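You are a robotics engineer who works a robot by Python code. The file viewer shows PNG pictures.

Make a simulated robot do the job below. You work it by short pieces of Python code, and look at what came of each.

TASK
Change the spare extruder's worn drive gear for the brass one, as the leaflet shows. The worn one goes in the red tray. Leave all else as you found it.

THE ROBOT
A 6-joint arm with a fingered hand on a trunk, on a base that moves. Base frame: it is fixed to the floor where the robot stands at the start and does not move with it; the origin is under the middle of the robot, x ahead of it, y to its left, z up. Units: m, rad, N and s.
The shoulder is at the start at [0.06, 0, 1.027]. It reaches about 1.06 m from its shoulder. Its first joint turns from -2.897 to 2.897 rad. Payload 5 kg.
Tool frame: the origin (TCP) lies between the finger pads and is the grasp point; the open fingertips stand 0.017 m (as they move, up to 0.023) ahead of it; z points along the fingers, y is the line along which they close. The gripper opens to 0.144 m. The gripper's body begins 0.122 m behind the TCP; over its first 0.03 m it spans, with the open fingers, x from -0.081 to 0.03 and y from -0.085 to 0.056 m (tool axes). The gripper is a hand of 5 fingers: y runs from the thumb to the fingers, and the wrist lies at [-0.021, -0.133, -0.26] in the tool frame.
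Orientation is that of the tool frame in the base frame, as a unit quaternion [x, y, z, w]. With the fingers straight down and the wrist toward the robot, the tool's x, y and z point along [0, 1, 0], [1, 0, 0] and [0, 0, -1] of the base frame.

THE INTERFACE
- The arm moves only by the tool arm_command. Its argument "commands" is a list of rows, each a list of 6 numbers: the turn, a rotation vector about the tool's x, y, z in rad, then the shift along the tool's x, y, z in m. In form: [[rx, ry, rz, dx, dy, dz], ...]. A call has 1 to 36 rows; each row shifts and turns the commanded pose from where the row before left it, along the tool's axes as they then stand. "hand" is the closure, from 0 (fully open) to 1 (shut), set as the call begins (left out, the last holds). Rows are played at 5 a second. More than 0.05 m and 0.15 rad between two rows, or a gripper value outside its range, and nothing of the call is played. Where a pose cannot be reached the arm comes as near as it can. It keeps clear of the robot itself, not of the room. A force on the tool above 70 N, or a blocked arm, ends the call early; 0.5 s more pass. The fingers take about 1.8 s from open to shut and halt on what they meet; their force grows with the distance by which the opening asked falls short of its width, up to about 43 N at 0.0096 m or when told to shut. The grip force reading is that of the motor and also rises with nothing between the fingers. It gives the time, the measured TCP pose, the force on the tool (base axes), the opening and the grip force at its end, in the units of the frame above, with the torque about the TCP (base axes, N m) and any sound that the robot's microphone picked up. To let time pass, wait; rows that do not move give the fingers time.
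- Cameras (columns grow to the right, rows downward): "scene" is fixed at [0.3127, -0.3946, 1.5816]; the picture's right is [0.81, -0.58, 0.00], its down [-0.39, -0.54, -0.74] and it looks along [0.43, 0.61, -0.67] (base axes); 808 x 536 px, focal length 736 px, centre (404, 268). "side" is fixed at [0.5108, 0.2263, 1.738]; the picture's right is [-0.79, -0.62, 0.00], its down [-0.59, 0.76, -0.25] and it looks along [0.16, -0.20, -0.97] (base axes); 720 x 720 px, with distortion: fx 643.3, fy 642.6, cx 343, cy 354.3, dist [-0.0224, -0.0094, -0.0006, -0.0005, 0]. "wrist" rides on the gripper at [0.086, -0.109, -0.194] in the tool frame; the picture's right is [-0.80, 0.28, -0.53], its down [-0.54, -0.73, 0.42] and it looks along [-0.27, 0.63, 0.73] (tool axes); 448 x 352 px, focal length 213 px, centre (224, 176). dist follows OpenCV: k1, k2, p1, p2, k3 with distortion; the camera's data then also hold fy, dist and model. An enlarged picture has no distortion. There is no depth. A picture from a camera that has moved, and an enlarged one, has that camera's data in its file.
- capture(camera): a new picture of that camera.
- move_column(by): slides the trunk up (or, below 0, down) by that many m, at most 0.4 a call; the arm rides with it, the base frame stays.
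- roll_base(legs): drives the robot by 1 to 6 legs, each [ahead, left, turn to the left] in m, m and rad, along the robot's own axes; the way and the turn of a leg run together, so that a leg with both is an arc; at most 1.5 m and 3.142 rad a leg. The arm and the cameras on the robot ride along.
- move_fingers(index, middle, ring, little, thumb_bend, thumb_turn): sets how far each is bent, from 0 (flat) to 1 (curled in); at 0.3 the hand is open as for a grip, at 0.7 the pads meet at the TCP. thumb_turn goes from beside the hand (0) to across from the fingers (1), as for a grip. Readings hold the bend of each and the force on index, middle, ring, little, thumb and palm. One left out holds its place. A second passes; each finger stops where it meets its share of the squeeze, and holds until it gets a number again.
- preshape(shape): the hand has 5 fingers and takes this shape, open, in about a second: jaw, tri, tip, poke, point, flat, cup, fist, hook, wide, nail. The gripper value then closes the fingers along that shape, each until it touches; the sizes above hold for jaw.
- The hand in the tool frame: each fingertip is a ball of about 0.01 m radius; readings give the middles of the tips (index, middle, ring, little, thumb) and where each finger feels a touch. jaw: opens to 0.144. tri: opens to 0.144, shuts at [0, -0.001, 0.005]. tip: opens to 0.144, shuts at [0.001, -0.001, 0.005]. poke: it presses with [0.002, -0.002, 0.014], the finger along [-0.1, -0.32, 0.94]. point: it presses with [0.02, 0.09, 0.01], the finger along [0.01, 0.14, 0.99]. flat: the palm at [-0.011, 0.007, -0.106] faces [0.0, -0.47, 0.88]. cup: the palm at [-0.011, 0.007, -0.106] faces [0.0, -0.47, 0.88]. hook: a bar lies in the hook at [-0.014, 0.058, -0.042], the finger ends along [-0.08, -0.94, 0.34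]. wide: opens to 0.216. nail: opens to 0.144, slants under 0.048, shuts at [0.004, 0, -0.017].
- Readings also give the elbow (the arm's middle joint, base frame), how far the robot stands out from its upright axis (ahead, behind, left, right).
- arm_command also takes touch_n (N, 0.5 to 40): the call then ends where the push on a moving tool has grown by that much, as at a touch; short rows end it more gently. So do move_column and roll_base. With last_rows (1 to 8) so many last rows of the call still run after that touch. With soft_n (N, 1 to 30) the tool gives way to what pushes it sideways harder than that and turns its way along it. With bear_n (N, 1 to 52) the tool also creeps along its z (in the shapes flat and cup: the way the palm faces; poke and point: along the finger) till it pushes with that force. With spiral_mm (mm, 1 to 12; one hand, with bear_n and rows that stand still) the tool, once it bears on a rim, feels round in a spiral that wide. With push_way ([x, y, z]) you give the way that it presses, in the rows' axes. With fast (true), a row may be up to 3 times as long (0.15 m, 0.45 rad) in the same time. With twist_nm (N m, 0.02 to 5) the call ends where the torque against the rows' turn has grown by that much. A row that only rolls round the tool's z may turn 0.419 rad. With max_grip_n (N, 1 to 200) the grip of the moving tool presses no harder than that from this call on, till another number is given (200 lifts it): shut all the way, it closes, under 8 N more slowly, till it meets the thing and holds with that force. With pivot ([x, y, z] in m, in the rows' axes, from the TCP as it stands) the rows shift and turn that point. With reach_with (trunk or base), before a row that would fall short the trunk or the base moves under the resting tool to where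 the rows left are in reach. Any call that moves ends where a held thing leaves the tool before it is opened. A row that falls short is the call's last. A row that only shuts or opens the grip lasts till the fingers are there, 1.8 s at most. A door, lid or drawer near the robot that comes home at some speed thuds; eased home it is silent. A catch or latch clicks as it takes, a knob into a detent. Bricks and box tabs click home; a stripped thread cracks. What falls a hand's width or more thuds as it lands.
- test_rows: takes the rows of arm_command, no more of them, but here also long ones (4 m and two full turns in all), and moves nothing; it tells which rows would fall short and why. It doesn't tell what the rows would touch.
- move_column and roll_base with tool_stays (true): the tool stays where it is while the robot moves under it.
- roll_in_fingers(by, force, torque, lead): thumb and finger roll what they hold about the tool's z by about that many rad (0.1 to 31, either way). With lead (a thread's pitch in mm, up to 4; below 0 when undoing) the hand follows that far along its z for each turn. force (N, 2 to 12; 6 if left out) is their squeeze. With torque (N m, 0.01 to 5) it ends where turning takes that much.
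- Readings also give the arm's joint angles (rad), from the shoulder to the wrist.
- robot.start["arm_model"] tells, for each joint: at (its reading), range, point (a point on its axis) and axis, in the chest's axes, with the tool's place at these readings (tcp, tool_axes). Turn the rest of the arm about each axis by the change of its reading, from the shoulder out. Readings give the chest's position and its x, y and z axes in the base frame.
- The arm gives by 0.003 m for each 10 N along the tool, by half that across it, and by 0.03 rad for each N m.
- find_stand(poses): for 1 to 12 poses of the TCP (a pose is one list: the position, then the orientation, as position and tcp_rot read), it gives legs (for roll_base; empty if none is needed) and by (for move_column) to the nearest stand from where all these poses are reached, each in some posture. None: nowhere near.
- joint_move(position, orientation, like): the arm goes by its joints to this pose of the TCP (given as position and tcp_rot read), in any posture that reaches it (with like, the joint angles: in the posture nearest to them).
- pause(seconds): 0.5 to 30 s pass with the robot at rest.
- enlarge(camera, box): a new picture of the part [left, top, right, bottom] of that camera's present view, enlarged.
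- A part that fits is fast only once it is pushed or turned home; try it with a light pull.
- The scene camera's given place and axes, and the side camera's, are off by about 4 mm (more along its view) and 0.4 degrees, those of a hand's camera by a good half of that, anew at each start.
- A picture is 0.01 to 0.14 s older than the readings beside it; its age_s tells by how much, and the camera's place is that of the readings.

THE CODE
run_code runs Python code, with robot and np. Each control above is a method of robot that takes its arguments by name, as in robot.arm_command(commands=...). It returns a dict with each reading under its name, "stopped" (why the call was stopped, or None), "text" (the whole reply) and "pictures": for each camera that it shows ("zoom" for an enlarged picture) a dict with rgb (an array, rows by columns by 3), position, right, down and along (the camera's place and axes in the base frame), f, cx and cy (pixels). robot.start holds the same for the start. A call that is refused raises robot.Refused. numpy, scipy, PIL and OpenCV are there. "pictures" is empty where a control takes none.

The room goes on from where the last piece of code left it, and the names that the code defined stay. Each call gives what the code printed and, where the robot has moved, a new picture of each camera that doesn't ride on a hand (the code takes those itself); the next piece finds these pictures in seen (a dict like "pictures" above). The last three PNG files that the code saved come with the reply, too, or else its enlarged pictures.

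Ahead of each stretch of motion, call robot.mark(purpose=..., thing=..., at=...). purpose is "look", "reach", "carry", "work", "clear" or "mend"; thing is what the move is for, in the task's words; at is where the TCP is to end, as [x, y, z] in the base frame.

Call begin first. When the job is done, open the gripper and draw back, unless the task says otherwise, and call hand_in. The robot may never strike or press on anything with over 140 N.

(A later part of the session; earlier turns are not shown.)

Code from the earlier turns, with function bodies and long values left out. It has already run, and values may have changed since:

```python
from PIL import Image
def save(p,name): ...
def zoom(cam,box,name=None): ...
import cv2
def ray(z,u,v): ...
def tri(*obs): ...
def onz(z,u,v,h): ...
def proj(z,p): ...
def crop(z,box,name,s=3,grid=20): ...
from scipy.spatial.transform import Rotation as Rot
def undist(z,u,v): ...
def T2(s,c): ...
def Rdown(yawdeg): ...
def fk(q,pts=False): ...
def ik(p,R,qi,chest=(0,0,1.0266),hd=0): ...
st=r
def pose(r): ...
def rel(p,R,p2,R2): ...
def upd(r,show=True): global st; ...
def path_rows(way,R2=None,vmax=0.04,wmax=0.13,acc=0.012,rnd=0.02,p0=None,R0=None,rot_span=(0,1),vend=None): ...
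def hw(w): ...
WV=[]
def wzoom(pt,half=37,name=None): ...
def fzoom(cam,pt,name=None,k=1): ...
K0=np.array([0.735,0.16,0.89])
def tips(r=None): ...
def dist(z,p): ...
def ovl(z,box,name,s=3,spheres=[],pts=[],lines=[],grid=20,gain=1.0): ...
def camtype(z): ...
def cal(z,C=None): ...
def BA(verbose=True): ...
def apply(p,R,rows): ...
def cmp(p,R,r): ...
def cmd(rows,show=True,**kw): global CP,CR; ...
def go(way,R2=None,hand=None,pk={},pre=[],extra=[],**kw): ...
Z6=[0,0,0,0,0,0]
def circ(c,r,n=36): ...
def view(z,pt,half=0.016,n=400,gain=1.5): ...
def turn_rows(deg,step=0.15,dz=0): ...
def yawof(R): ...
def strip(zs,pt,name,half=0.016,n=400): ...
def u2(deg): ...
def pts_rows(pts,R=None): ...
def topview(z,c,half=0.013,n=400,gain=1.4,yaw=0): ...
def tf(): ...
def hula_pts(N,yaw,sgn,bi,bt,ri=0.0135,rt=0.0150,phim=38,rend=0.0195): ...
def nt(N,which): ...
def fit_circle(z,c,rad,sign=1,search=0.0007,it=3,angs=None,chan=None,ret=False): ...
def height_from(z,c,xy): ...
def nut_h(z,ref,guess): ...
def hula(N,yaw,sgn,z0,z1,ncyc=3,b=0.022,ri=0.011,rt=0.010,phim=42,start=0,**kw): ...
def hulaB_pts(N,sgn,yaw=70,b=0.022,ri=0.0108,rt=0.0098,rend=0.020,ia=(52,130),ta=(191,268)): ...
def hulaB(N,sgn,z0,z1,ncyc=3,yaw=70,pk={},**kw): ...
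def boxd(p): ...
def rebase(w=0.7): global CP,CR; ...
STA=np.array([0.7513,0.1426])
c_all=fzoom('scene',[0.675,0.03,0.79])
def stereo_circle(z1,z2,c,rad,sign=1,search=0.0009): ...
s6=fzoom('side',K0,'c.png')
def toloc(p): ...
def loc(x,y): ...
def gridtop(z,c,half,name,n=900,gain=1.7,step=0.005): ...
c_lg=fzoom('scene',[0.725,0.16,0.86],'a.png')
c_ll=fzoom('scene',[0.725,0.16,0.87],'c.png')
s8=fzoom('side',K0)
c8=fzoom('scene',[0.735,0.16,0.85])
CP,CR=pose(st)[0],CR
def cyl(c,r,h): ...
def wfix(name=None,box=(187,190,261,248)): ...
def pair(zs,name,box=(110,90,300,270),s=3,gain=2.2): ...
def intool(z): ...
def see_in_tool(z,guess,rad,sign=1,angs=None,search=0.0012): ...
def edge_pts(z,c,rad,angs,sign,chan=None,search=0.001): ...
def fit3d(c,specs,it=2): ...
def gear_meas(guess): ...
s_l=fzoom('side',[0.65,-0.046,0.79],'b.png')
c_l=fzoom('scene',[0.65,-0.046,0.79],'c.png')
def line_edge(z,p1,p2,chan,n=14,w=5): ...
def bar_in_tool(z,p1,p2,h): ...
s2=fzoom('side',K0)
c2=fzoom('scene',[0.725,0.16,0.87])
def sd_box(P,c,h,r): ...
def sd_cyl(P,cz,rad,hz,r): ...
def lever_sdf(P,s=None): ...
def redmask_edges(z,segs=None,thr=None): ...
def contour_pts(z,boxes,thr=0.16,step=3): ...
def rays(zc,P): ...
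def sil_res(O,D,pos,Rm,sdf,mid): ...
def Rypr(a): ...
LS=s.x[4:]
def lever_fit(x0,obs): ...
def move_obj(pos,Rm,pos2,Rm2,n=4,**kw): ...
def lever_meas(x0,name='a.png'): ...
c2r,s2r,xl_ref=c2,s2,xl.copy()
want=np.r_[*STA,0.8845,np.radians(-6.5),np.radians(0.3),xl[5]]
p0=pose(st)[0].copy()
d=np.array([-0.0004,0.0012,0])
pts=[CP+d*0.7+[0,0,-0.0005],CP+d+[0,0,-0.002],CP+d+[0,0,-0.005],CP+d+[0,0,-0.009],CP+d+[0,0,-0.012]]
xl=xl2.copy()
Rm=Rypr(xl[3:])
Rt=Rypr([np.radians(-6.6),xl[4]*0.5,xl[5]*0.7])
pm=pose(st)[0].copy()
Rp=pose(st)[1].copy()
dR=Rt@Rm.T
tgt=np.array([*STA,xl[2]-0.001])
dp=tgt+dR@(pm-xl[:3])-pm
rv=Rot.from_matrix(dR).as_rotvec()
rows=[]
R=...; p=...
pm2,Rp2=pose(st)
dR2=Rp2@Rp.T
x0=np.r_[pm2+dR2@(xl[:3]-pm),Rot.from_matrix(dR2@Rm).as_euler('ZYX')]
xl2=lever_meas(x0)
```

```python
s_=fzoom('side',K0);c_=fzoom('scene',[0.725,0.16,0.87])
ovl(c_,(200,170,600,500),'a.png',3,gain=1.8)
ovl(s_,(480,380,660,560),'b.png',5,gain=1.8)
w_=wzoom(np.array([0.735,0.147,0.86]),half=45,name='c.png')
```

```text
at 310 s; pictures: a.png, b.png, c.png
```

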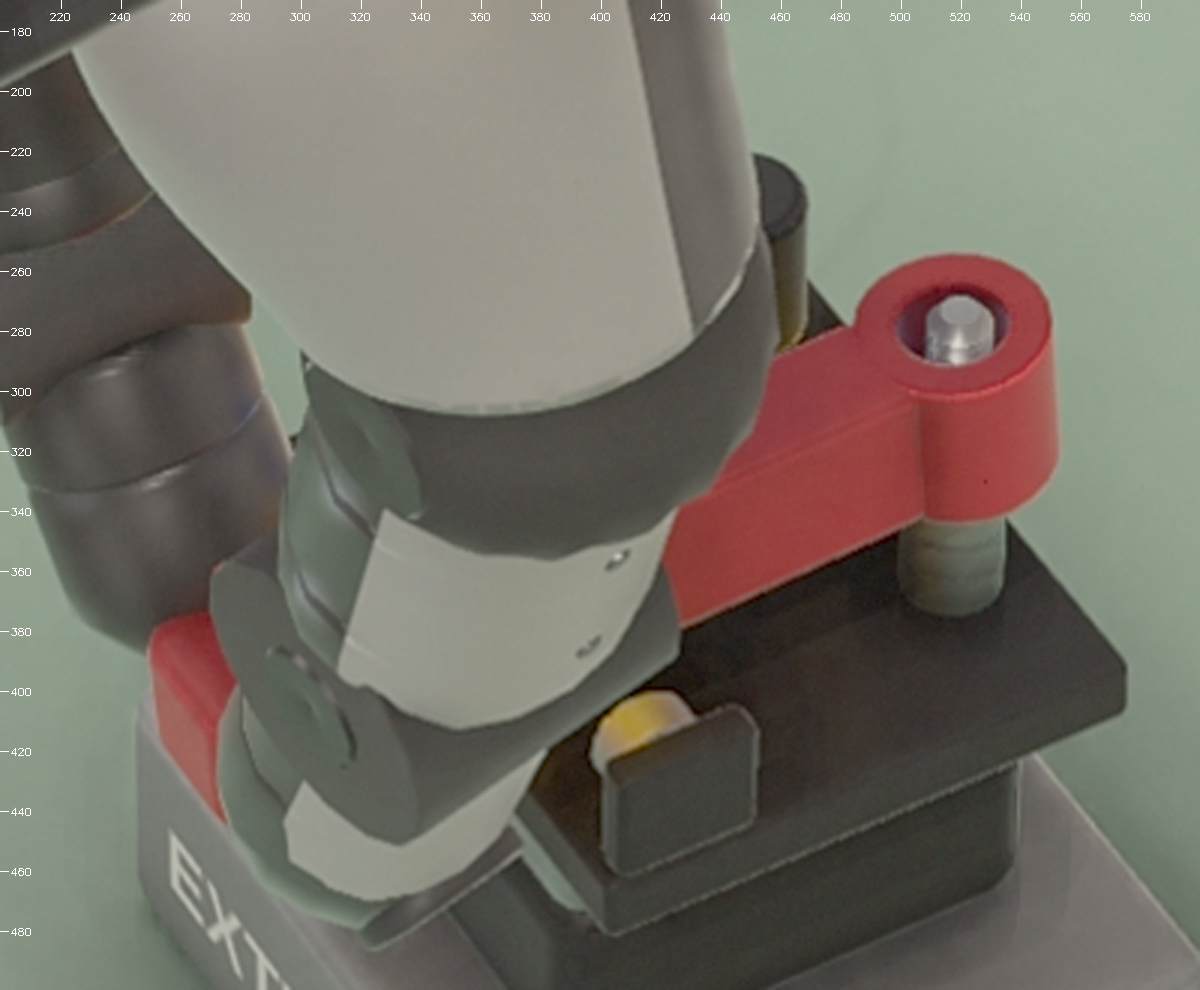

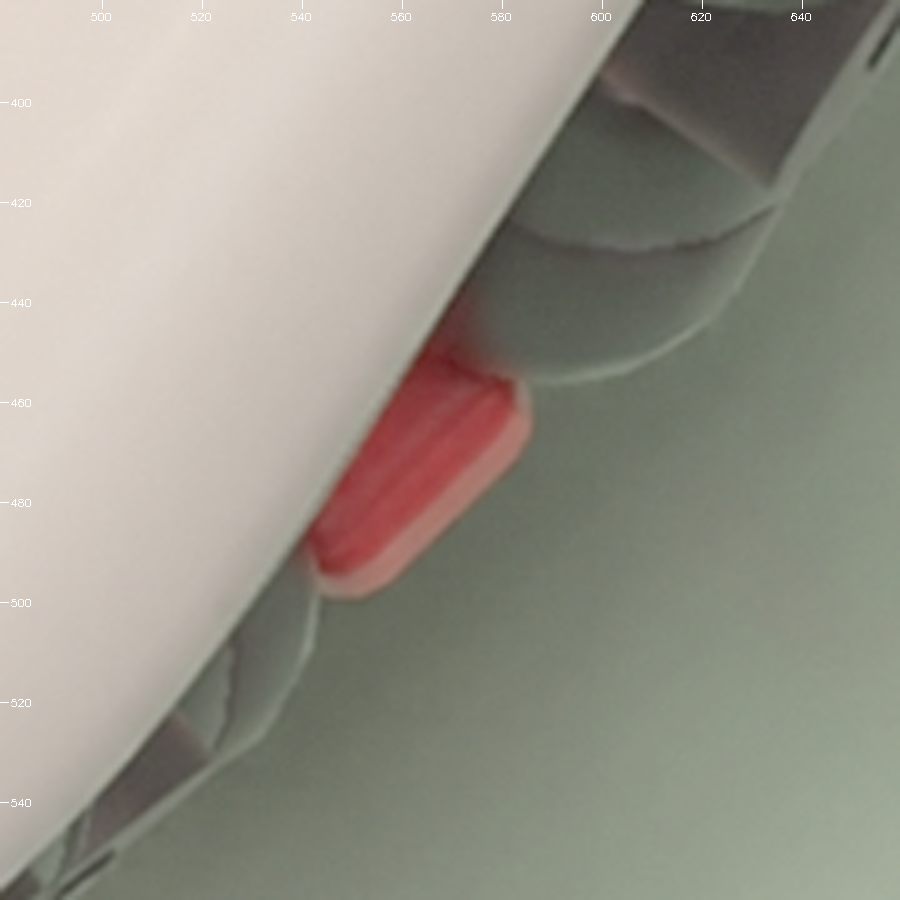

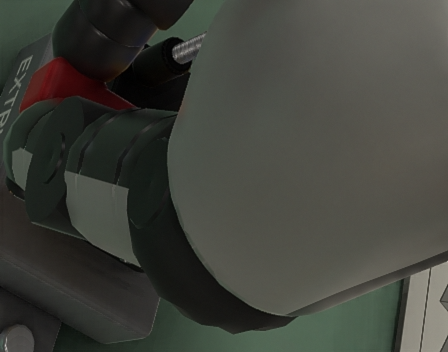

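```python
def lever_meas2(x0,c_,s_,bc,bs,name='a.png'):
    Pc=contour_pts(c_,bc,step=2);Ps=contour_pts(s_,bs,step=2)
    x=lever_fit(x0,[(c_,Pc),(s_,Ps)]);ims=[]
    for z,P_,bx in ((c_,Pc,(220,200,580,490)),(s_,Ps,(480,300,640,590))):
        im=ovl(z,bx,None,2,gain=1.7,grid=0)
        for u,v in P_: cv2.circle(im,(int((u-bx[0]+.5)*2),int((v-bx[1]+.5)*2)),1,(0,255,0),-1)
        ims.append(im)
    Image.fromarray(np.hstack(ims)).save(name);return x
xl2=lever_meas2(xl2,c_,s_,[(462,245,560,290),(535,245,560,345),(432,335,540,380),(245,382,256,420),(250,415,270,440)],[(548,462,592,502)])
print(LS)
# bore circle on the top
c,rr=fit_circle(c_,xl2[:3],0.0042,sign=1,chan=[1,-0.5,-0.5]);print(c,rr)
```

```text
hub top [0.7506 0.143  0.8676] ypr [-6.9722 -3.9493 -3.7273] rms 8.93 sd [0.0001 0.0001 0.0001] [0.1028 0.204  0.7028]
 hub bottom-STA [ 0.0002 -0.0006] 0.8536444077072469  handle [0.6937 0.15   0.8636] [-0.0426 -0.0142]  at spring [-0.0172 -0.0155]
[0.0146 0.0074 0.0049 0.0016 0.0656 0.0503 0.0067 0.0027]
[0.7505 0.1426 0.8676] 0.004197644028813331
at 310 s; pictures: a.png
```

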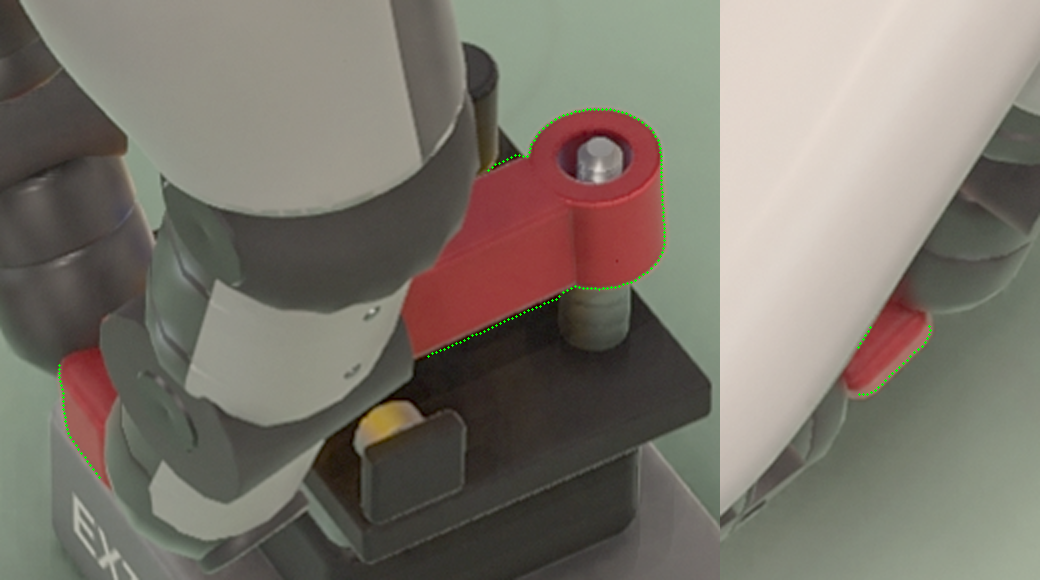

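```python
xl2=lever_meas2(xl2,c_,s_,[(462,245,560,290),(535,245,560,345),(432,335,540,380),(245,382,256,420),(250,415,270,440)],[(556,475,592,502),(578,462,592,480)])
zs={k:v for k,v in globals().items() if isinstance(v,dict) and 'rgb' in v}
for k,v in zs.items():
    print(k,camtype(v),v['rgb'].shape, np.round(v['tool'][0],3) if 'tool' in v else None)
import glob;print(sorted(glob.glob('*.png')))
print(len(WV))
```

```text
hub top [0.7506 0.1431 0.8675] ypr [-7.0984 -4.0839 -3.8394] rms 1.91 sd [0.0001 0.0001 0.0001] [0.1122 0.2682 0.8067]
 hub bottom-STA [ 0.0002 -0.0006] 0.8535970856032518  handle [0.6937 0.1502 0.8634] [-0.0425 -0.014 ]  at spring [-0.0171 -0.0154]
z wrist (352, 448, 3) [0.695 0.15  0.891]
zs_ex side (720, 720, 3) None
zs_g side (720, 720, 3) None
zc_g scene (536, 808, 3) None
zc_ex scene (536, 808, 3) None
zh side (720, 720, 3) None
zw wrist (352, 448, 3) None
S0 side (720, 720, 3) None
C0 scene (536, 808, 3) None
W0 wrist (352, 448, 3) None
zw1 wrist (352, 448, 3) [ 0.448 -0.258  0.996]
w_a wrist (352, 448, 3) [ 0.448 -0.258  0.996]
w_a2 wrist (352, 448, 3) [ 0.448 -0.258  0.996]
w_b wrist (352, 448, 3) [ 0.598 -0.259  0.995]
w_b2 wrist (352, 448, 3) [ 0.598 -0.259  0.995]
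s1 side (720, 720, 3) [0.735 0.159 0.926]
c1 scene (536, 808, 3) [0.735 0.159 0.926]
w1 wrist (352, 448, 3) [0.735 0.159 0.926]
w2 wrist (352, 448, 3) [0.735 0.159 0.926]
zl scene (536, 808, 3) None
s2 side (720, 720, 3) [0.695 0.15  0.891]
c2 scene (536, 808, 3) [0.695 0.15  0.891]
w3 wrist (352, 448, 3) [0.737 0.16  0.888]
knob_w wrist (352, 448, 3) [0.737 0.16  0.888]
w4 wrist (352, 448, 3) [0.752 0.143 0.885]
s3 side (720, 720, 3) [ 0.768 -0.024  0.839]
s_k side (720, 720, 3) [ 0.768 -0.024  0.839]
c_k scene (536, 808, 3) [ 0.768 -0.024  0.839]
w_k wrist (352, 448, 3) [ 0.768 -0.024  0.839]
wA0 wrist (352, 448, 3) [0.752 0.143 0.885]
wA1 wrist (352, 448, 3) [0.75  0.142 0.875]
wA2 wrist (352, 448, 3) [0.751 0.148 0.887]
c3 scene (536, 808, 3) [0.751 0.142 0.895]
s3b side (720, 720, 3) [0.751 0.142 0.895]
w5 wrist (352, 448, 3) [0.756 0.143 0.876]
w6 wrist (352, 448, 3) [0.764 0.145 0.876]
wAg wrist (352, 448, 3) [0.751 0.143 0.879]
wAl wrist (352, 448, 3) [0.751 0.143 0.9  ]
c_ scene (536, 808, 3) [0.694 0.152 0.865]
zz wrist (352, 448, 3) [0.695 0.15  0.891]
w_ wrist (352, 448, 3) [0.694 0.152 0.865]
w_pa wrist (352, 448, 3) [0.72  0.035 0.83 ]
s_pa side (720, 720, 3) [0.72  0.035 0.83 ]
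s4 side (720, 720, 3) [0.72  0.035 0.83 ]
s_ side (720, 720, 3) [0.694 0.152 0.865]
wBg wrist (352, 448, 3) [0.722 0.175 0.876]
wBl wrist (352, 448, 3) [0.723 0.175 0.896]
w_pb wrist (352, 448, 3) [0.621 0.039 0.832]
s5 side (720, 720, 3) [0.621 0.039 0.832]
c5 scene (536, 808, 3) [0.621 0.039 0.832]
c_pa scene (536, 808, 3) [0.737 0.159 0.86 ]
w_cg wrist (352, 448, 3) [0.738 0.159 0.863]
s_cg side (720, 720, 3) [0.738 0.159 0.863]
c_cg scene (536, 808, 3) [0.738 0.159 0.863]
w_cl wrist (352, 448, 3) [0.74  0.159 0.893]
c_k2 scene (536, 808, 3) [0.74  0.159 0.893]
s_all side (720, 720, 3) [0.74  0.159 0.893]
c_all scene (536, 808, 3) [0.74  0.159 0.893]
s6 side (720, 720, 3) [0.74  0.159 0.893]
s7 side (720, 720, 3) [ 0.771 -0.027  0.848]
w_pc wrist (352, 448, 3) [ 0.771 -0.027  0.848]
w_lg wrist (352, 448, 3) [0.695 0.149 0.858]
c_lg scene (536, 808, 3) [0.695 0.149 0.858]
w_ll wrist (352, 448, 3) [0.694 0.148 0.891]
c_ll scene (536, 808, 3) [0.694 0.148 0.891]
w_pl wrist (352, 448, 3) [ 0.62  -0.042  0.83 ]
s8 side (720, 720, 3) [ 0.62  -0.042  0.83 ]
c8 scene (536, 808, 3) [ 0.62  -0.042  0.83 ]
w_gg wrist (352, 448, 3) [0.736 0.161 0.856]
s9 side (720, 720, 3) [0.738 0.161 0.896]
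c9 scene (536, 808, 3) [0.738 0.161 0.896]
wf0 wrist (352, 448, 3) [ 0.618 -0.043  0.798]
wf1 wrist (352, 448, 3) [ 0.619 -0.044  0.814]
Sc wrist (720, 720, 3) None
wf wrist (352, 448, 3) [0.695 0.15  0.891]
c_sh scene (536, 808, 3) [0.798 0.345 0.852]
s_tr side (720, 720, 3) [0.668 0.021 0.81 ]
s_sh side (720, 720, 3) [0.668 0.021 0.81 ]
s_l side (720, 720, 3) [0.738 0.161 0.905]
c_l scene (536, 808, 3) [0.738 0.161 0.905]
c2r scene (536, 808, 3) [0.695 0.15  0.891]
s2r side (720, 720, 3) [0.695 0.15  0.891]
['a.png', 'b.png', 'c.png']
45
at 310 s; pictures: a.png
```

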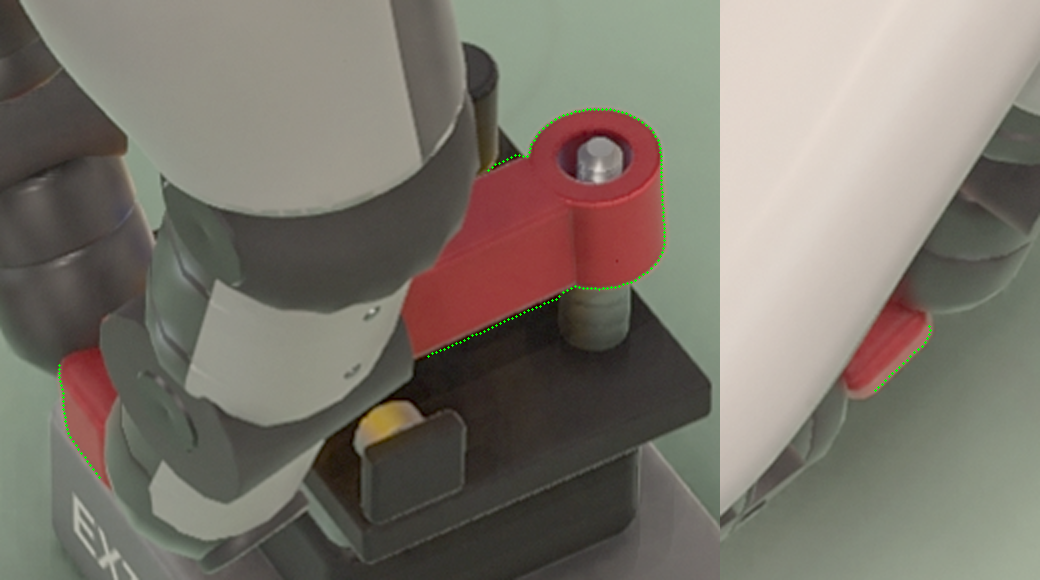

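```python
ims=[view(z,np.array([0.725,0.152,0.85]),half=0.04,n=560,gain=2.0) for z in (s_l,c_l)]
ims2=[view(z,np.array([0.725,0.152,0.85]),half=0.04,n=560,gain=2.0) for z in (s6,c_all)]
Image.fromarray(np.vstack([np.hstack(ims),np.hstack(ims2)])).save('a.png')
ims=[view(z,np.array([0.645,-0.045,0.79]),half=0.045,n=560,gain=1.8) for z in (s8,c8)]
Image.fromarray(np.hstack(ims)).save('b.png')
ims=[view(z,np.array([0.735,0.147,0.86]),half=0.03,n=560,gain=2.0) for z in (c_ll,c_)]
Image.fromarray(np.hstack(ims)).save('c.png')
```

```text
at 310 s; pictures: a.png, b.png, c.png
```

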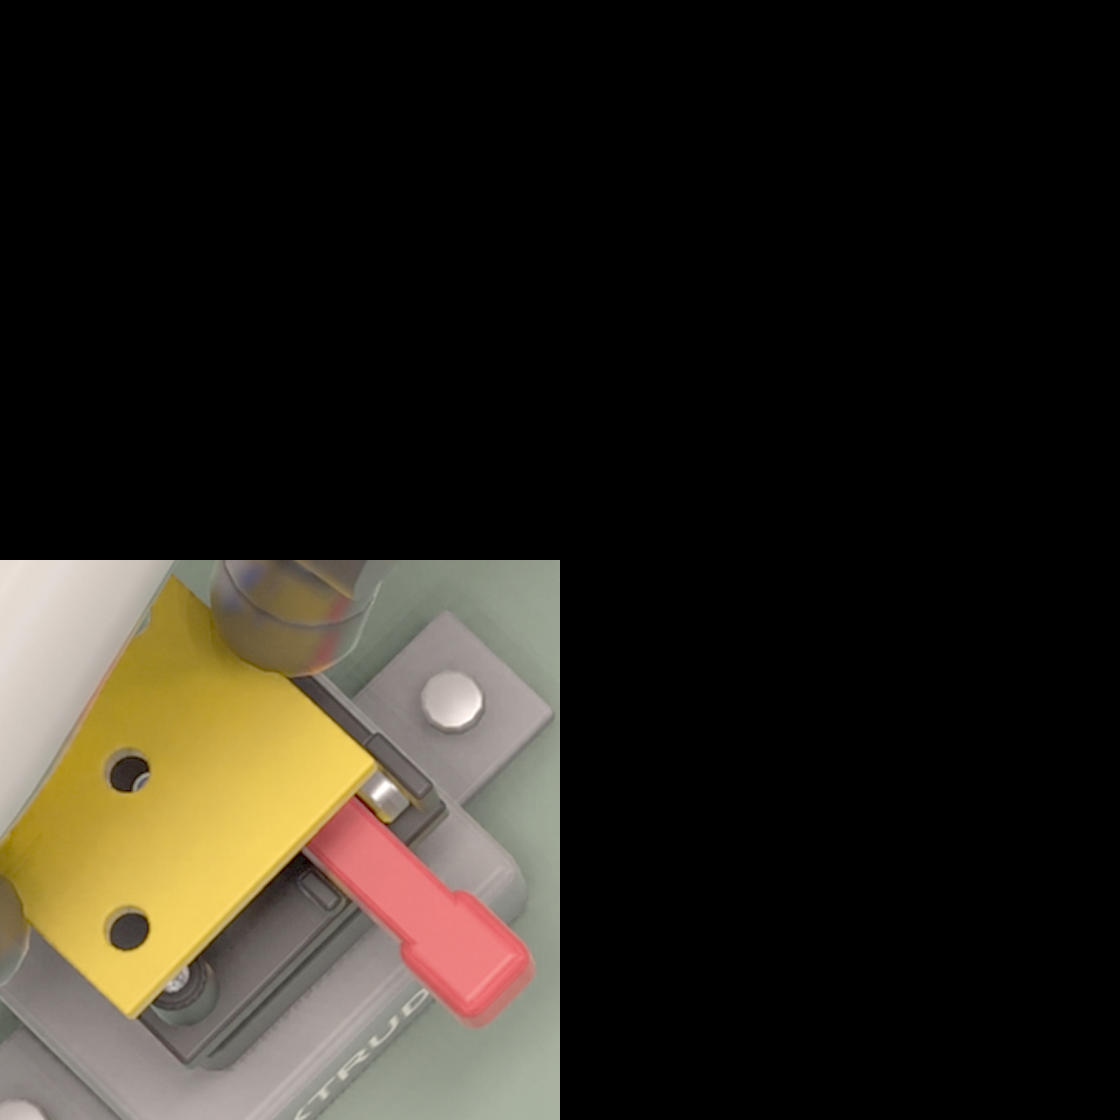

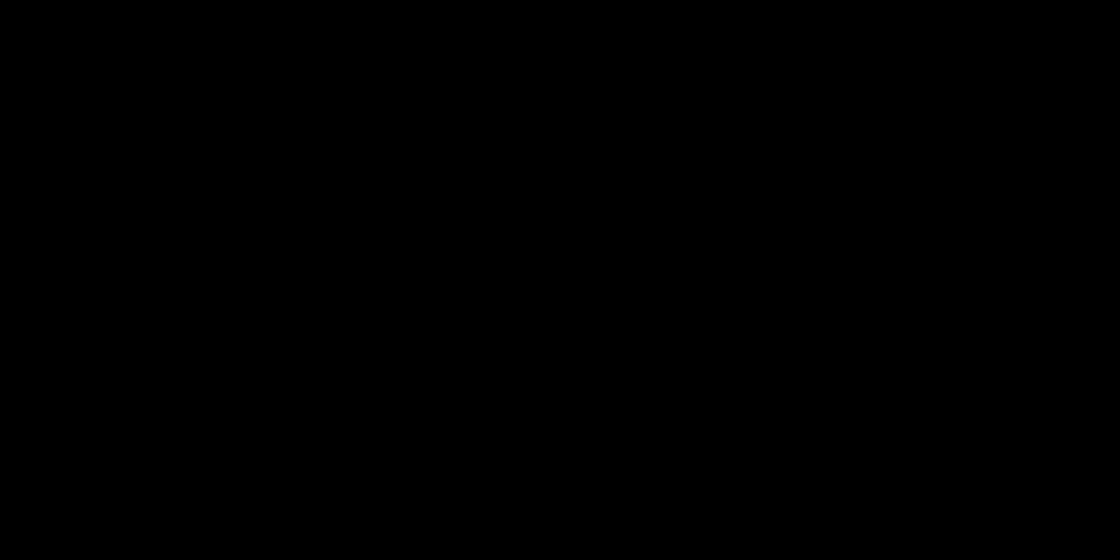

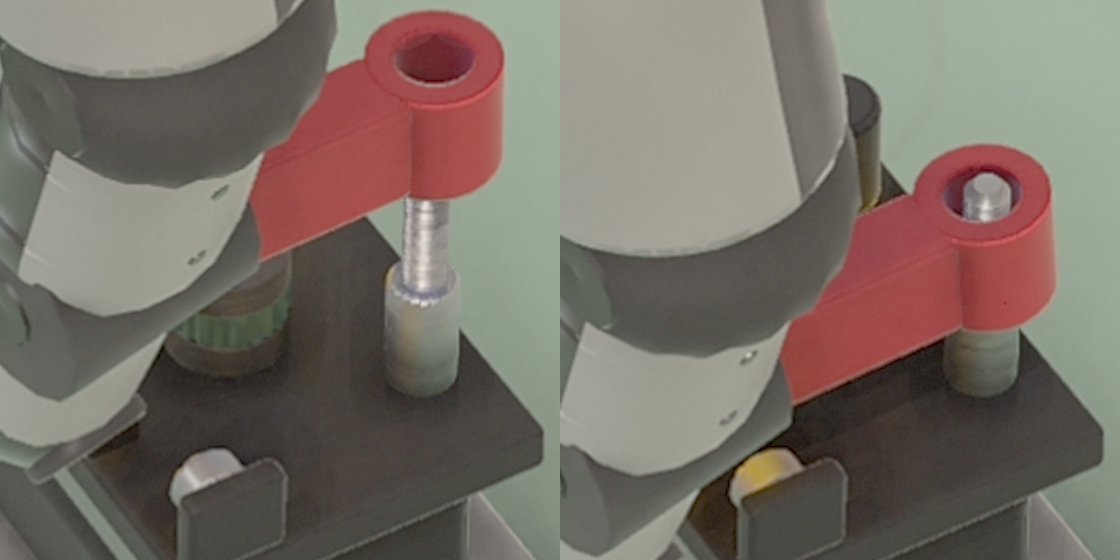

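```python
ims=[view(z,np.array([0.645,-0.045,0.79]),half=0.045,n=560,gain=1.8) for z in (s_l,c_l)]
ims2=[view(z,np.array([0.73,0.155,0.85]),half=0.035,n=560,gain=2.2) for z in (s8,c8)]
Image.fromarray(np.vstack([np.hstack(ims),np.hstack(ims2)])).save('a.png')
print(s_l['f'],onz(cal(s_l),360,360,0.79))
```

```text
3853.0 [ 0.6489 -0.0458  0.79  ]
at 310 s; pictures: a.png
```

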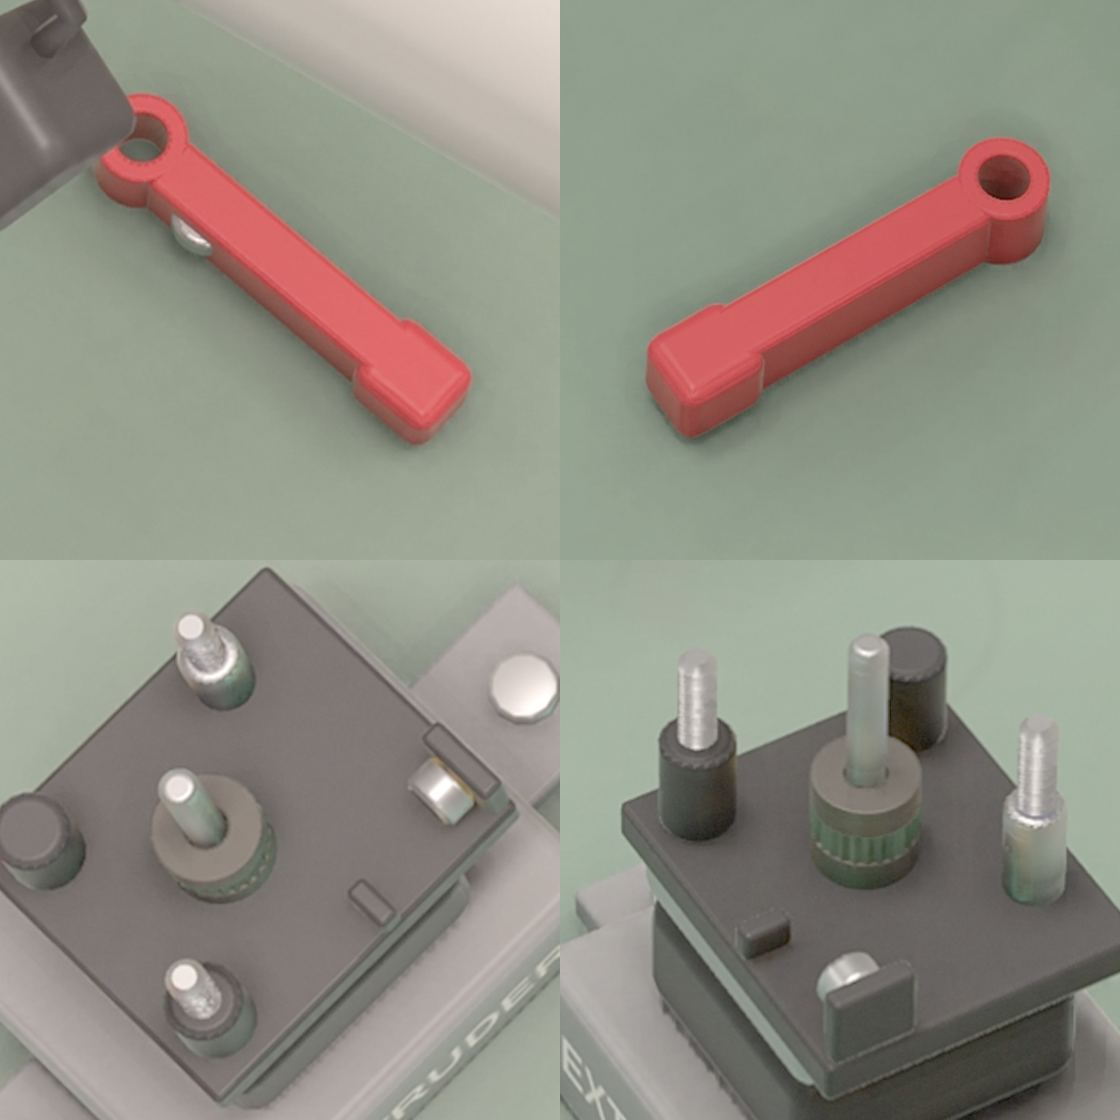

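```python
xl=xl2.copy()
def predict(xl,P0):
    pm,Rp=P0;pm2,Rp2=pose(st);dR2=Rp2@Rp.T
    return np.r_[pm2+dR2@(xl[:3]-pm),Rot.from_matrix(dR2@Rypr(xl[3:])).as_euler('ZYX')]
def lever_meas3(x0):
    s_=fzoom('side',K0);c_=fzoom('scene',[0.725,0.16,0.87]);Rm=Rypr(x0[3:])
    du,dv=proj(cal(c_),x0[:3])-proj(cal(cR),xR[:3])
    h=lambda x:x[:3]+Rypr(x[3:])@[-0.0575,0,0]
    uh,vh=proj(cal(c_),h(x0))-proj(cal(cR),h(xR));us,vs=proj(cal(s_),h(x0))-proj(cal(sR),h(xR))
    sh=lambda b,a,c:(b[0]+a,b[1]+c,b[2]+a,b[3]+c)
    x=lever_meas2(x0,c_,s_,[sh(b,du,dv) for b in [(470,235,570,290),(535,235,570,355),(440,330,540,385)]]+[sh(b,uh,vh) for b in [(240,384,256,420),(245,415,266,440)]],[sh(b,us,vs) for b in [(556,475,596,506),(578,464,596,480)]])
    return x,c_,s_
cR,sR,xR=c_,s_,xl.copy()
P0=pose(st)
r=move_obj(xl[:3],Rypr(xl[3:]),np.array([STA[0],STA[1]+0.0002,0.8676]),Rypr(np.radians([-6.4,0,-1.0])),n=4)
xl2,c_,s_=lever_meas3(predict(xl,P0))
```

```text
t=311.2 p=[0.6957 0.1486 0.8692] yaw=84.7 z_ax=[-0.0293  0.0594 -0.9978] F=[-0.8, -0.5, -0.5] T=[0.0, 0.01, 0.04] w=0.0086 ff=17.8 fs=[15.3, 0.0, 0.0, 0.0, 15.3, 0.1] stop=None
   index [0.0023 0.0143 0.0063] thumb [ 0.0009 -0.0151  0.0041]
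   > touch: [[0.0019, 0.007, 0.0049], -, -, -, [0.0011, -0.0074, 0.0045]]
   > joints allow a turn about the tool's z of: [4.014, -0.698]
  meas-cmd [-0.0001 -0.0001 -0.0001] [-0.0014 -0.0047 -0.0046]
hub top [0.7516 0.1417 0.8646] ypr [-6.2431  3.0693  1.6851] rms 11.89 sd [0.     0.0001 0.0001] [0.0588 0.1091 0.4007]
 hub bottom-STA [-0.0004 -0.0004] 0.8506190046924373  handle [0.6945 0.148  0.8677] [-0.0415 -0.0161]  at spring [-0.0178 -0.0158]
at 311 s; pictures: scene, side, a.png
```

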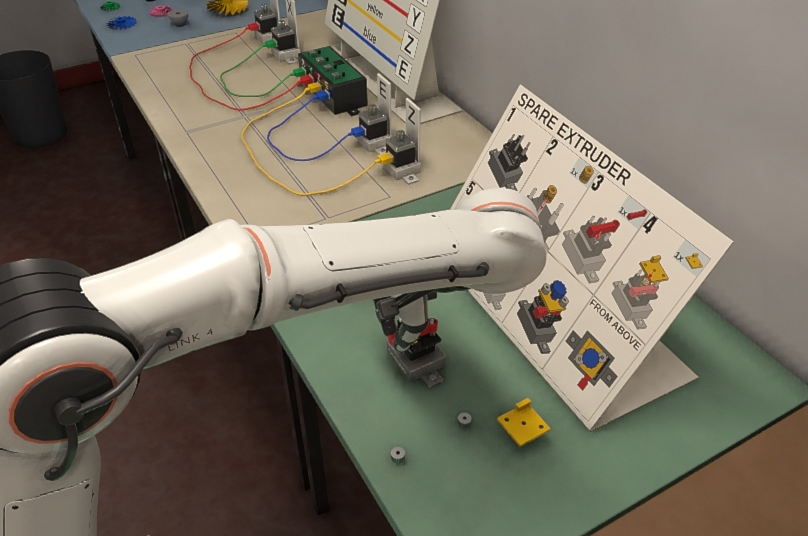

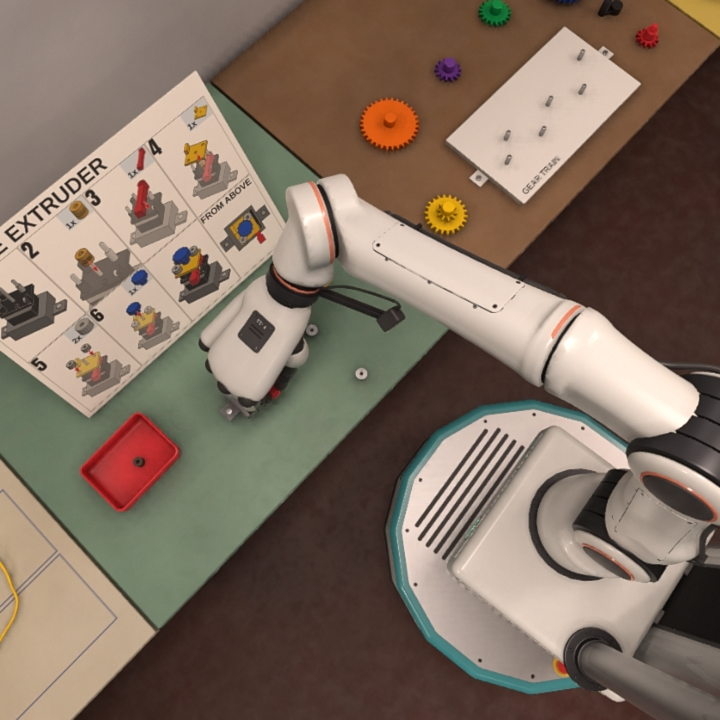

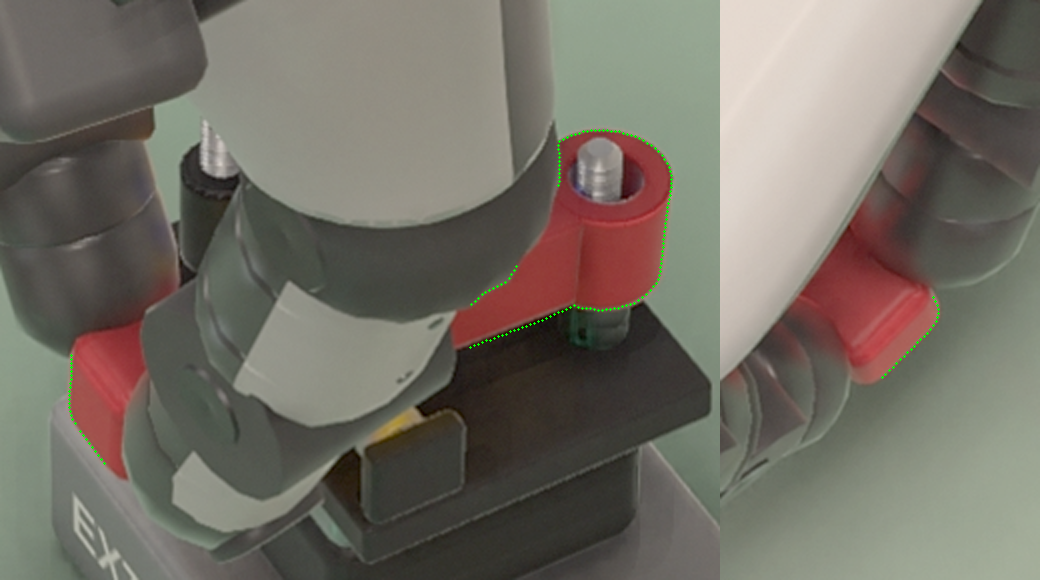

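```python
xl2=lever_meas2(xl2,c_,s_,[(503,255,570,300),(535,255,570,360),(455,352,540,385),(250,385,262,410),(255,410,275,435)],[(556,470,596,506),(580,452,596,480)])
xl=xl2.copy();P0=pose(st)
Rm=Rypr(xl[3:]);Rt=Rypr(np.radians([-6.3,0.3,0]))
pm=P0[0];dR=Rt@Rm.T
hub0=xl[:3]+Rm@[0,0,-0.012]     # turn about the part of the hub that is on the post
rv=Rot.from_matrix(dR).as_rotvec();rows=[];p,R=CP,CR
for f,dz in [(0.3,0),(0.7,-0.0005),(1,-0.0015),(1,-0.003),(1,-0.005)]:
    Rf=Rot.from_rotvec(rv*f).as_matrix()
    h=hub0+f*np.r_[STA-hub0[:2],0]+[0,0,dz]
    q=CP+(h+Rf@(pm-hub0)-pm);Rq=Rf@CR;rows.append(rel(p,R,q,Rq));p,R=q,Rq
print(p)
r=cmd(rows,touch_n=4)
xl2,c_,s_=lever_meas3(predict(xl,P0))
```

```text
hub top [0.7516 0.1419 0.8645] ypr [-6.1113  3.1094  0.6067] rms 1.78 sd [0.     0.0001 0.0001] [0.0764 0.1112 0.4716]
 hub bottom-STA [-0.0004 -0.0004] 0.8504940867195173  handle [0.6946 0.1481 0.8676] [-0.0415 -0.016 ]  at spring [-0.0178 -0.0159]
[0.6954 0.1495 0.8616]
t=312.6 p=[0.695  0.1503 0.8618] yaw=84.6 z_ax=[ 0.0141  0.0454 -0.9989] F=[-1.0, -0.2, 0.8] T=[0.05, -0.02, -0.01] w=0.0092 ff=17.7 fs=[14.9, 0.0, 0.1, 0.1, 15.6, 0.0] stop=None
   index [0.0029 0.0143 0.0059] thumb [ 0.0014 -0.0156  0.0054]
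   > touch: [[0.0028, 0.0066, 0.0057], -, -, -, [0.0021, -0.0069, 0.0041]]
   > joints allow a turn about the tool's z of: [1.047, -0.698]
  meas-cmd [-0.0004  0.0008  0.0002] [ 0.0006 -0.0005 -0.0045]
hub top [0.7511 0.143  0.8596] ypr [-5.8188  1.095  -2.6214] rms 15.92 sd [0.0001 0.0001 0.0001] [0.0674 0.1285 0.4993]
 hub bottom-STA [-0.0005 -0.0002] 0.8456228626718563  handle [0.6939 0.1488 0.8607] [-0.0422 -0.0153]  at spring [-0.0179 -0.0158]
at 313 s; pictures: scene, side, a.png
```

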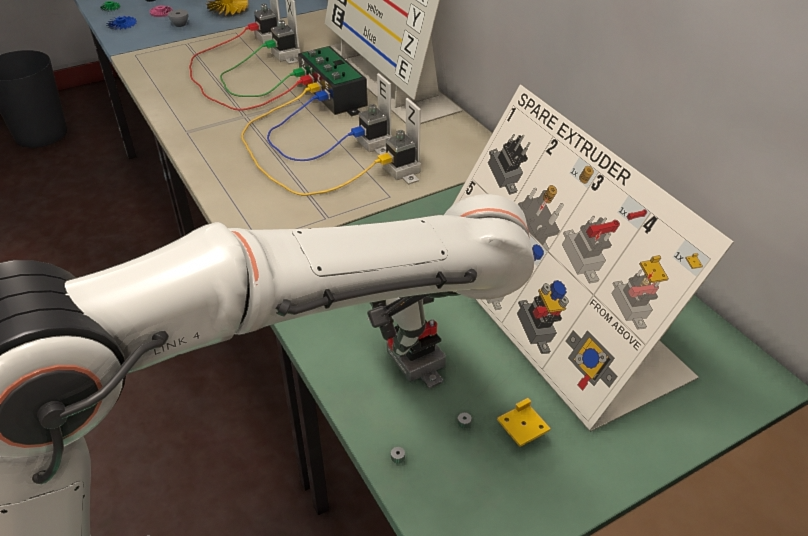

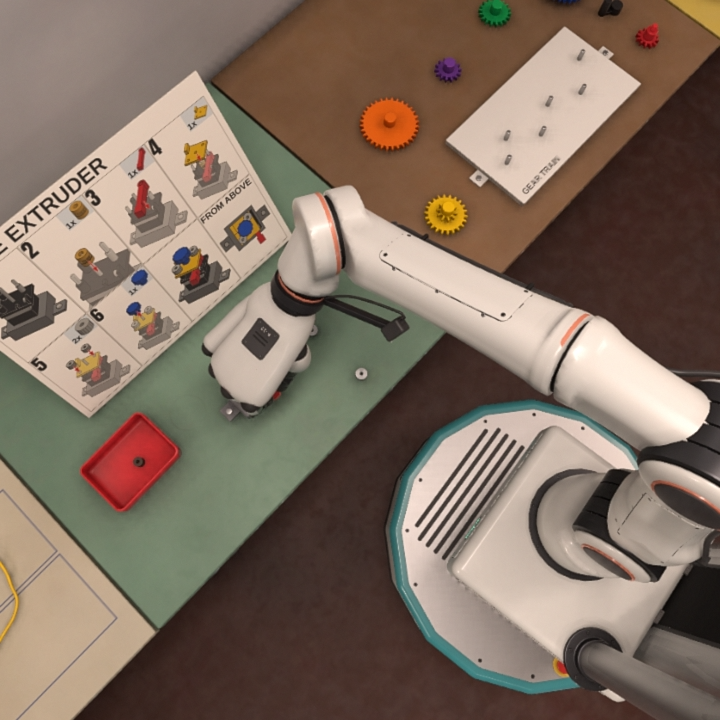

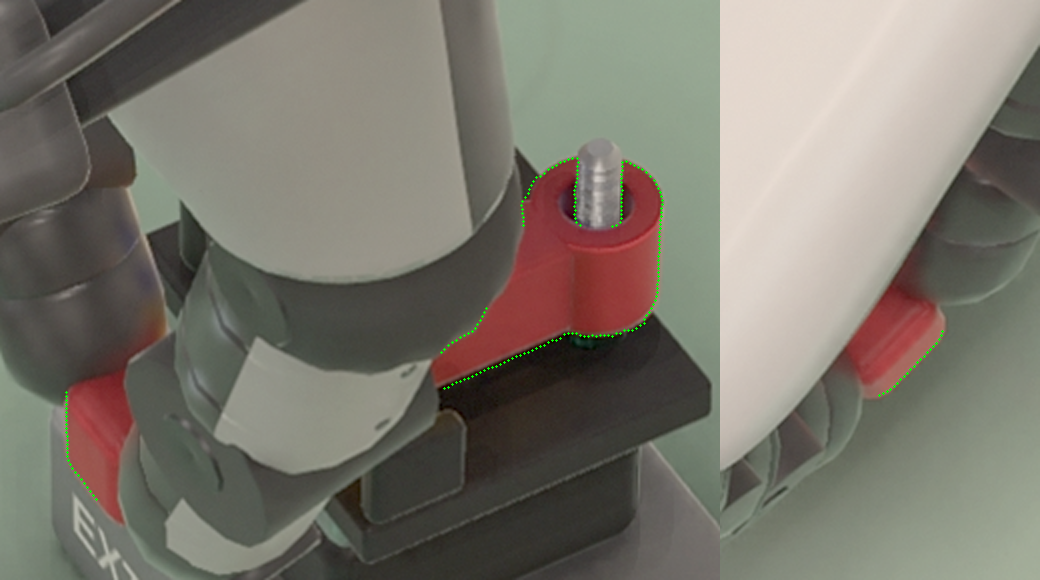

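```python
xl=xl2.copy();P0=pose(st)
rows=[];p,R=CP,CR
for f,dz in [(0.3,-0.0015),(0.7,-0.0035),(1,-0.0055),(1,-0.007),(1,-0.008)]:
    Rq=Rot.from_rotvec(np.radians([-1.2,-0.6,0])*f).as_matrix()@CR
    q=CP+[0.0002*f,0,dz];rows.append(rel(p,R,q,Rq));p,R=q,Rq
r=cmd(rows,touch_n=3)
xl2,c_,s_=lever_meas3(predict(xl,P0))
```

```text
t=314.2 p=[0.6956 0.1486 0.8565] yaw=84.7 z_ax=[ 0.0233  0.0289 -0.9993] F=[-0.4, 0.3, 1.4] T=[0.0, -0.03, 0.0] w=0.0092 ff=17.5 fs=[15.3, 0.1, 0.0, 0.2, 15.8, 0.0] stop=stopped in row 5: the force on the tool changed by as much as was asked; the commanded pose now lies on the row's line, as far along as the tool got
   index [0.0029 0.0143 0.0059] thumb [ 0.0014 -0.0156  0.0054]
   > touch: [[0.0022, 0.0071, 0.0048], -, -, -, [0.0026, -0.0067, 0.0037]]
   > joints allow a turn about the tool's z of: [1.047, -0.873]
   > stopped in row 5: the force on the tool changed by as much as was asked; the commanded pose now lies on the row's line, as far along as the tool got
  meas-cmd [ 0.     -0.0009  0.    ] [ 0.0038 -0.     -0.0028]
hub top [0.7513 0.1429 0.8542] ypr [-5.6094 -0.1835 -2.416 ] rms 18.02 sd [0.     0.0001 0.0001] [0.0624 0.1192 0.4464]
 hub bottom-STA [-0.     -0.0003] 0.84024453436251  handle [0.6941 0.1485 0.854 ] [-0.042  -0.0156]  at spring [-0.0175 -0.016 ]
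at 314 s; pictures: scene, side, a.png
```

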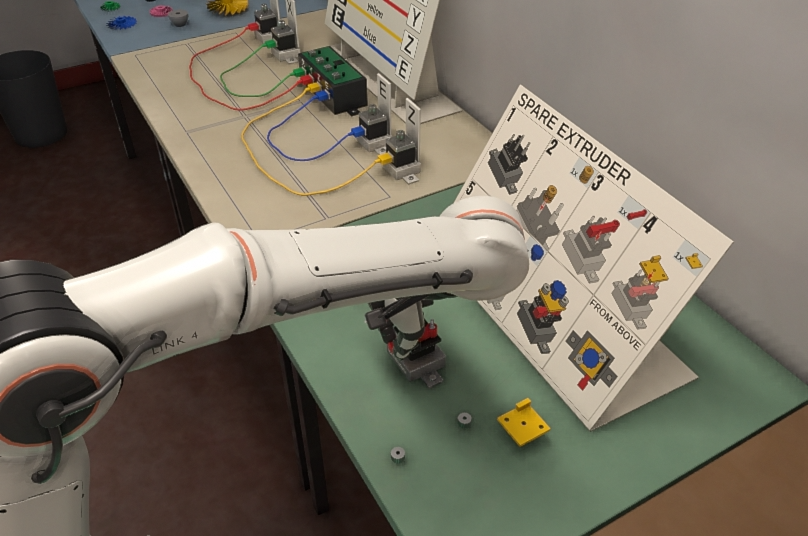

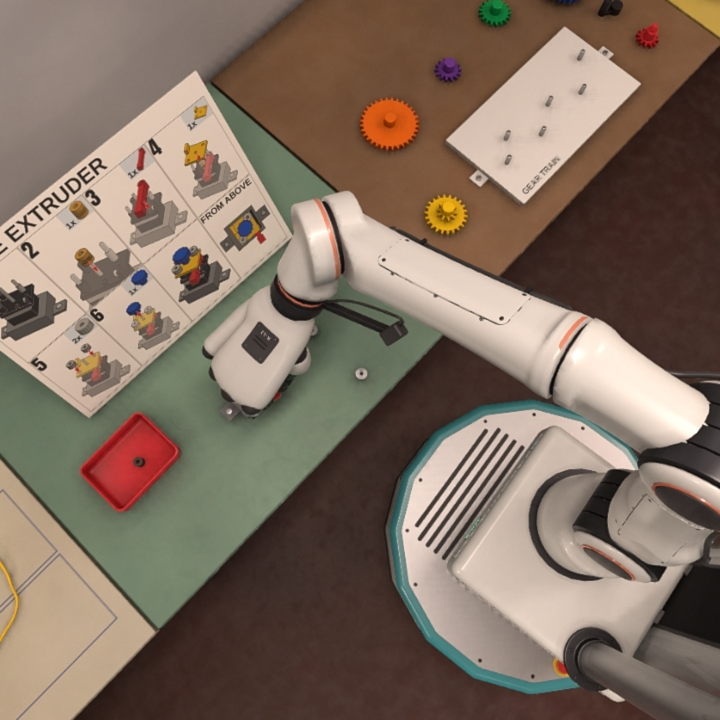

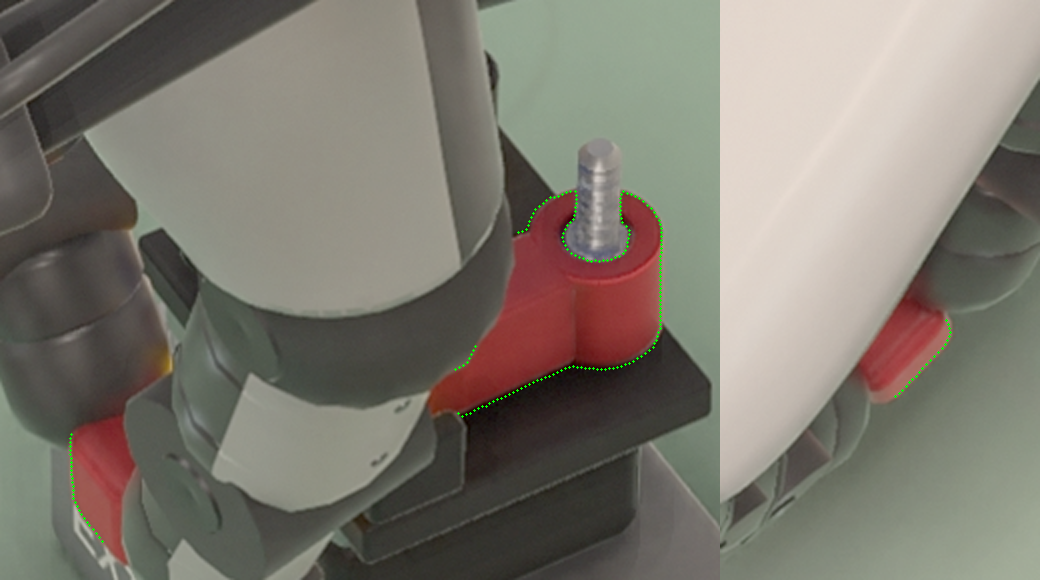

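```python
ims=[view(z,np.array([0.748,0.143,0.852]),half=0.018,n=560,gain=2.0) for z in (c_lg,c_)]
Image.fromarray(np.hstack(ims)).save('a.png')
for z in (c_lg,c_):
    c,rr=fit_circle(z,[*STA,0.8538],0.0072,sign=-1,chan=[1,-0.5,-0.5],angs=np.r_[-20:25:3,85:130:3]);print(c,rr)
print(c_lg['tool'])
```

```text
[0.7508 0.1427 0.8538] 0.007521616653028096
[0.7517 0.1432 0.8538] 0.007505202164379132
(array([0.6946, 0.1487, 0.8576]), array([[-0.9942,  0.1078,  0.0019],
       [ 0.1078,  0.9942, -0.0021],
       [-0.0021, -0.0019, -1.    ]]))
at 314 s; pictures: a.png
```

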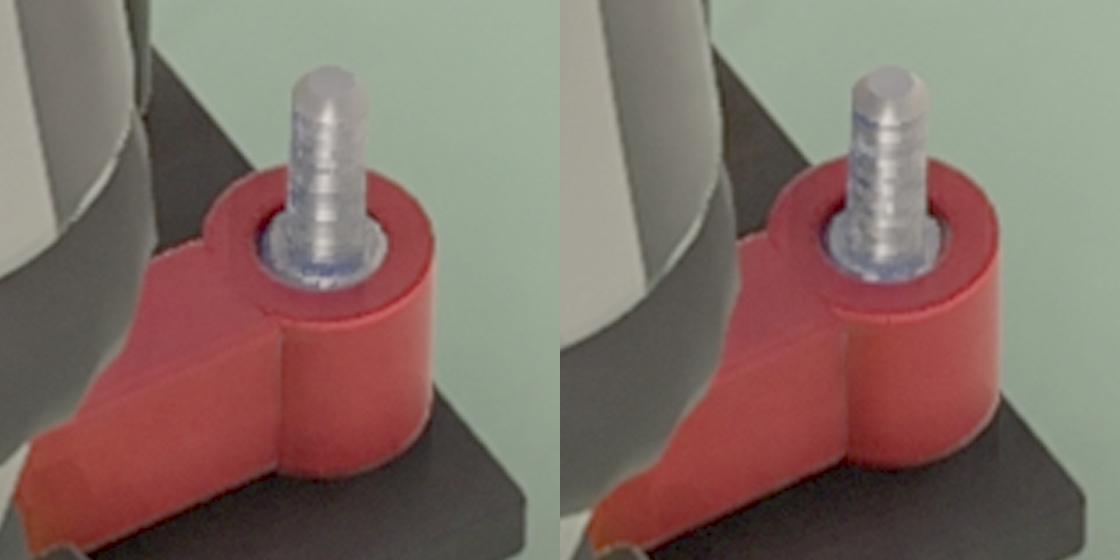

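```python
robot.mark(purpose='clear',thing='red lever',at=[0.697,0.14,0.895])
rebase()
p=CP.copy()
r=cmd([Z6,Z6,Z6],hand=float(hw(0.03)))
robot.mark(purpose='reach',thing='yellow cover',at=[0.7717,-0.0282,0.8139])
r=go([[p[0],p[1],0.897],[0.71,0.09,0.897],[0.7717,-0.0282,0.875],[0.7717,-0.0282,0.842]],Rdown(84),hand=hw(0.06),pk=dict(rnd=[0.02,0.04,0.025],rot_span=(0.1,0.9)))
s_=fzoom('side',K0);c_=fzoom('scene',[0.725,0.16,0.87])
ims=[view(z,np.array([0.725,0.155,0.85]),half=0.04,n=560,gain=2.0) for z in (s_,c_)]
Image.fromarray(np.hstack(ims)).save('a.png')
sc=fzoom('side',[0.77,-0.028,0.81]);cc=fzoom('scene',[0.77,-0.028,0.81])
ims=[view(z,np.array([0.77,-0.028,0.815]),half=0.05,n=560,gain=1.6) for z in (sc,cc)]
Image.fromarray(np.hstack(ims)).save('b.png')
```

```text
t=316.0 p=[0.6958 0.1487 0.8563] yaw=84.7 z_ax=[ 0.0214  0.029  -0.9994] F=[0.4, 0.5, -0.8] T=[-0.02, -0.01, -0.01] w=0.03 ff=0.1 fs=[0.1, 0.1, 0.1, 0.0, 0.0, 0.0] stop=None
   index [0.0009 0.0264 0.0059] thumb [-0.0002 -0.0255  0.0045]
   > mean force: [-0.25, -0.05, 0.34]
   > joints allow a turn about the tool's z of: [1.047, -0.873]
  meas-cmd [ 0.0002 -0.0002 -0.0002] [ 0.003   0.002  -0.0021]
t=318.2 p=[ 0.7697 -0.028   0.843 ] yaw=84.3 z_ax=[ 0.0041  0.0018 -1.    ] F=[0.4, 0.1, -0.3] T=[0.0, 0.0, -0.05] w=0.059 ff=0.0 fs=[0.0, 0.0, 0.1, 0.0, 0.0, 0.0] stop=None
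   index [-0.0001  0.0402  0.0064] thumb [ 0.0001 -0.0415  0.0043]
   > joints allow a turn about the tool's z of: [1.396, -0.524]
  meas-cmd [-0.002   0.0002  0.001 ] [ 0.0018 -0.0041  0.0047]
at 318 s; pictures: scene, side, a.png, b.png
```

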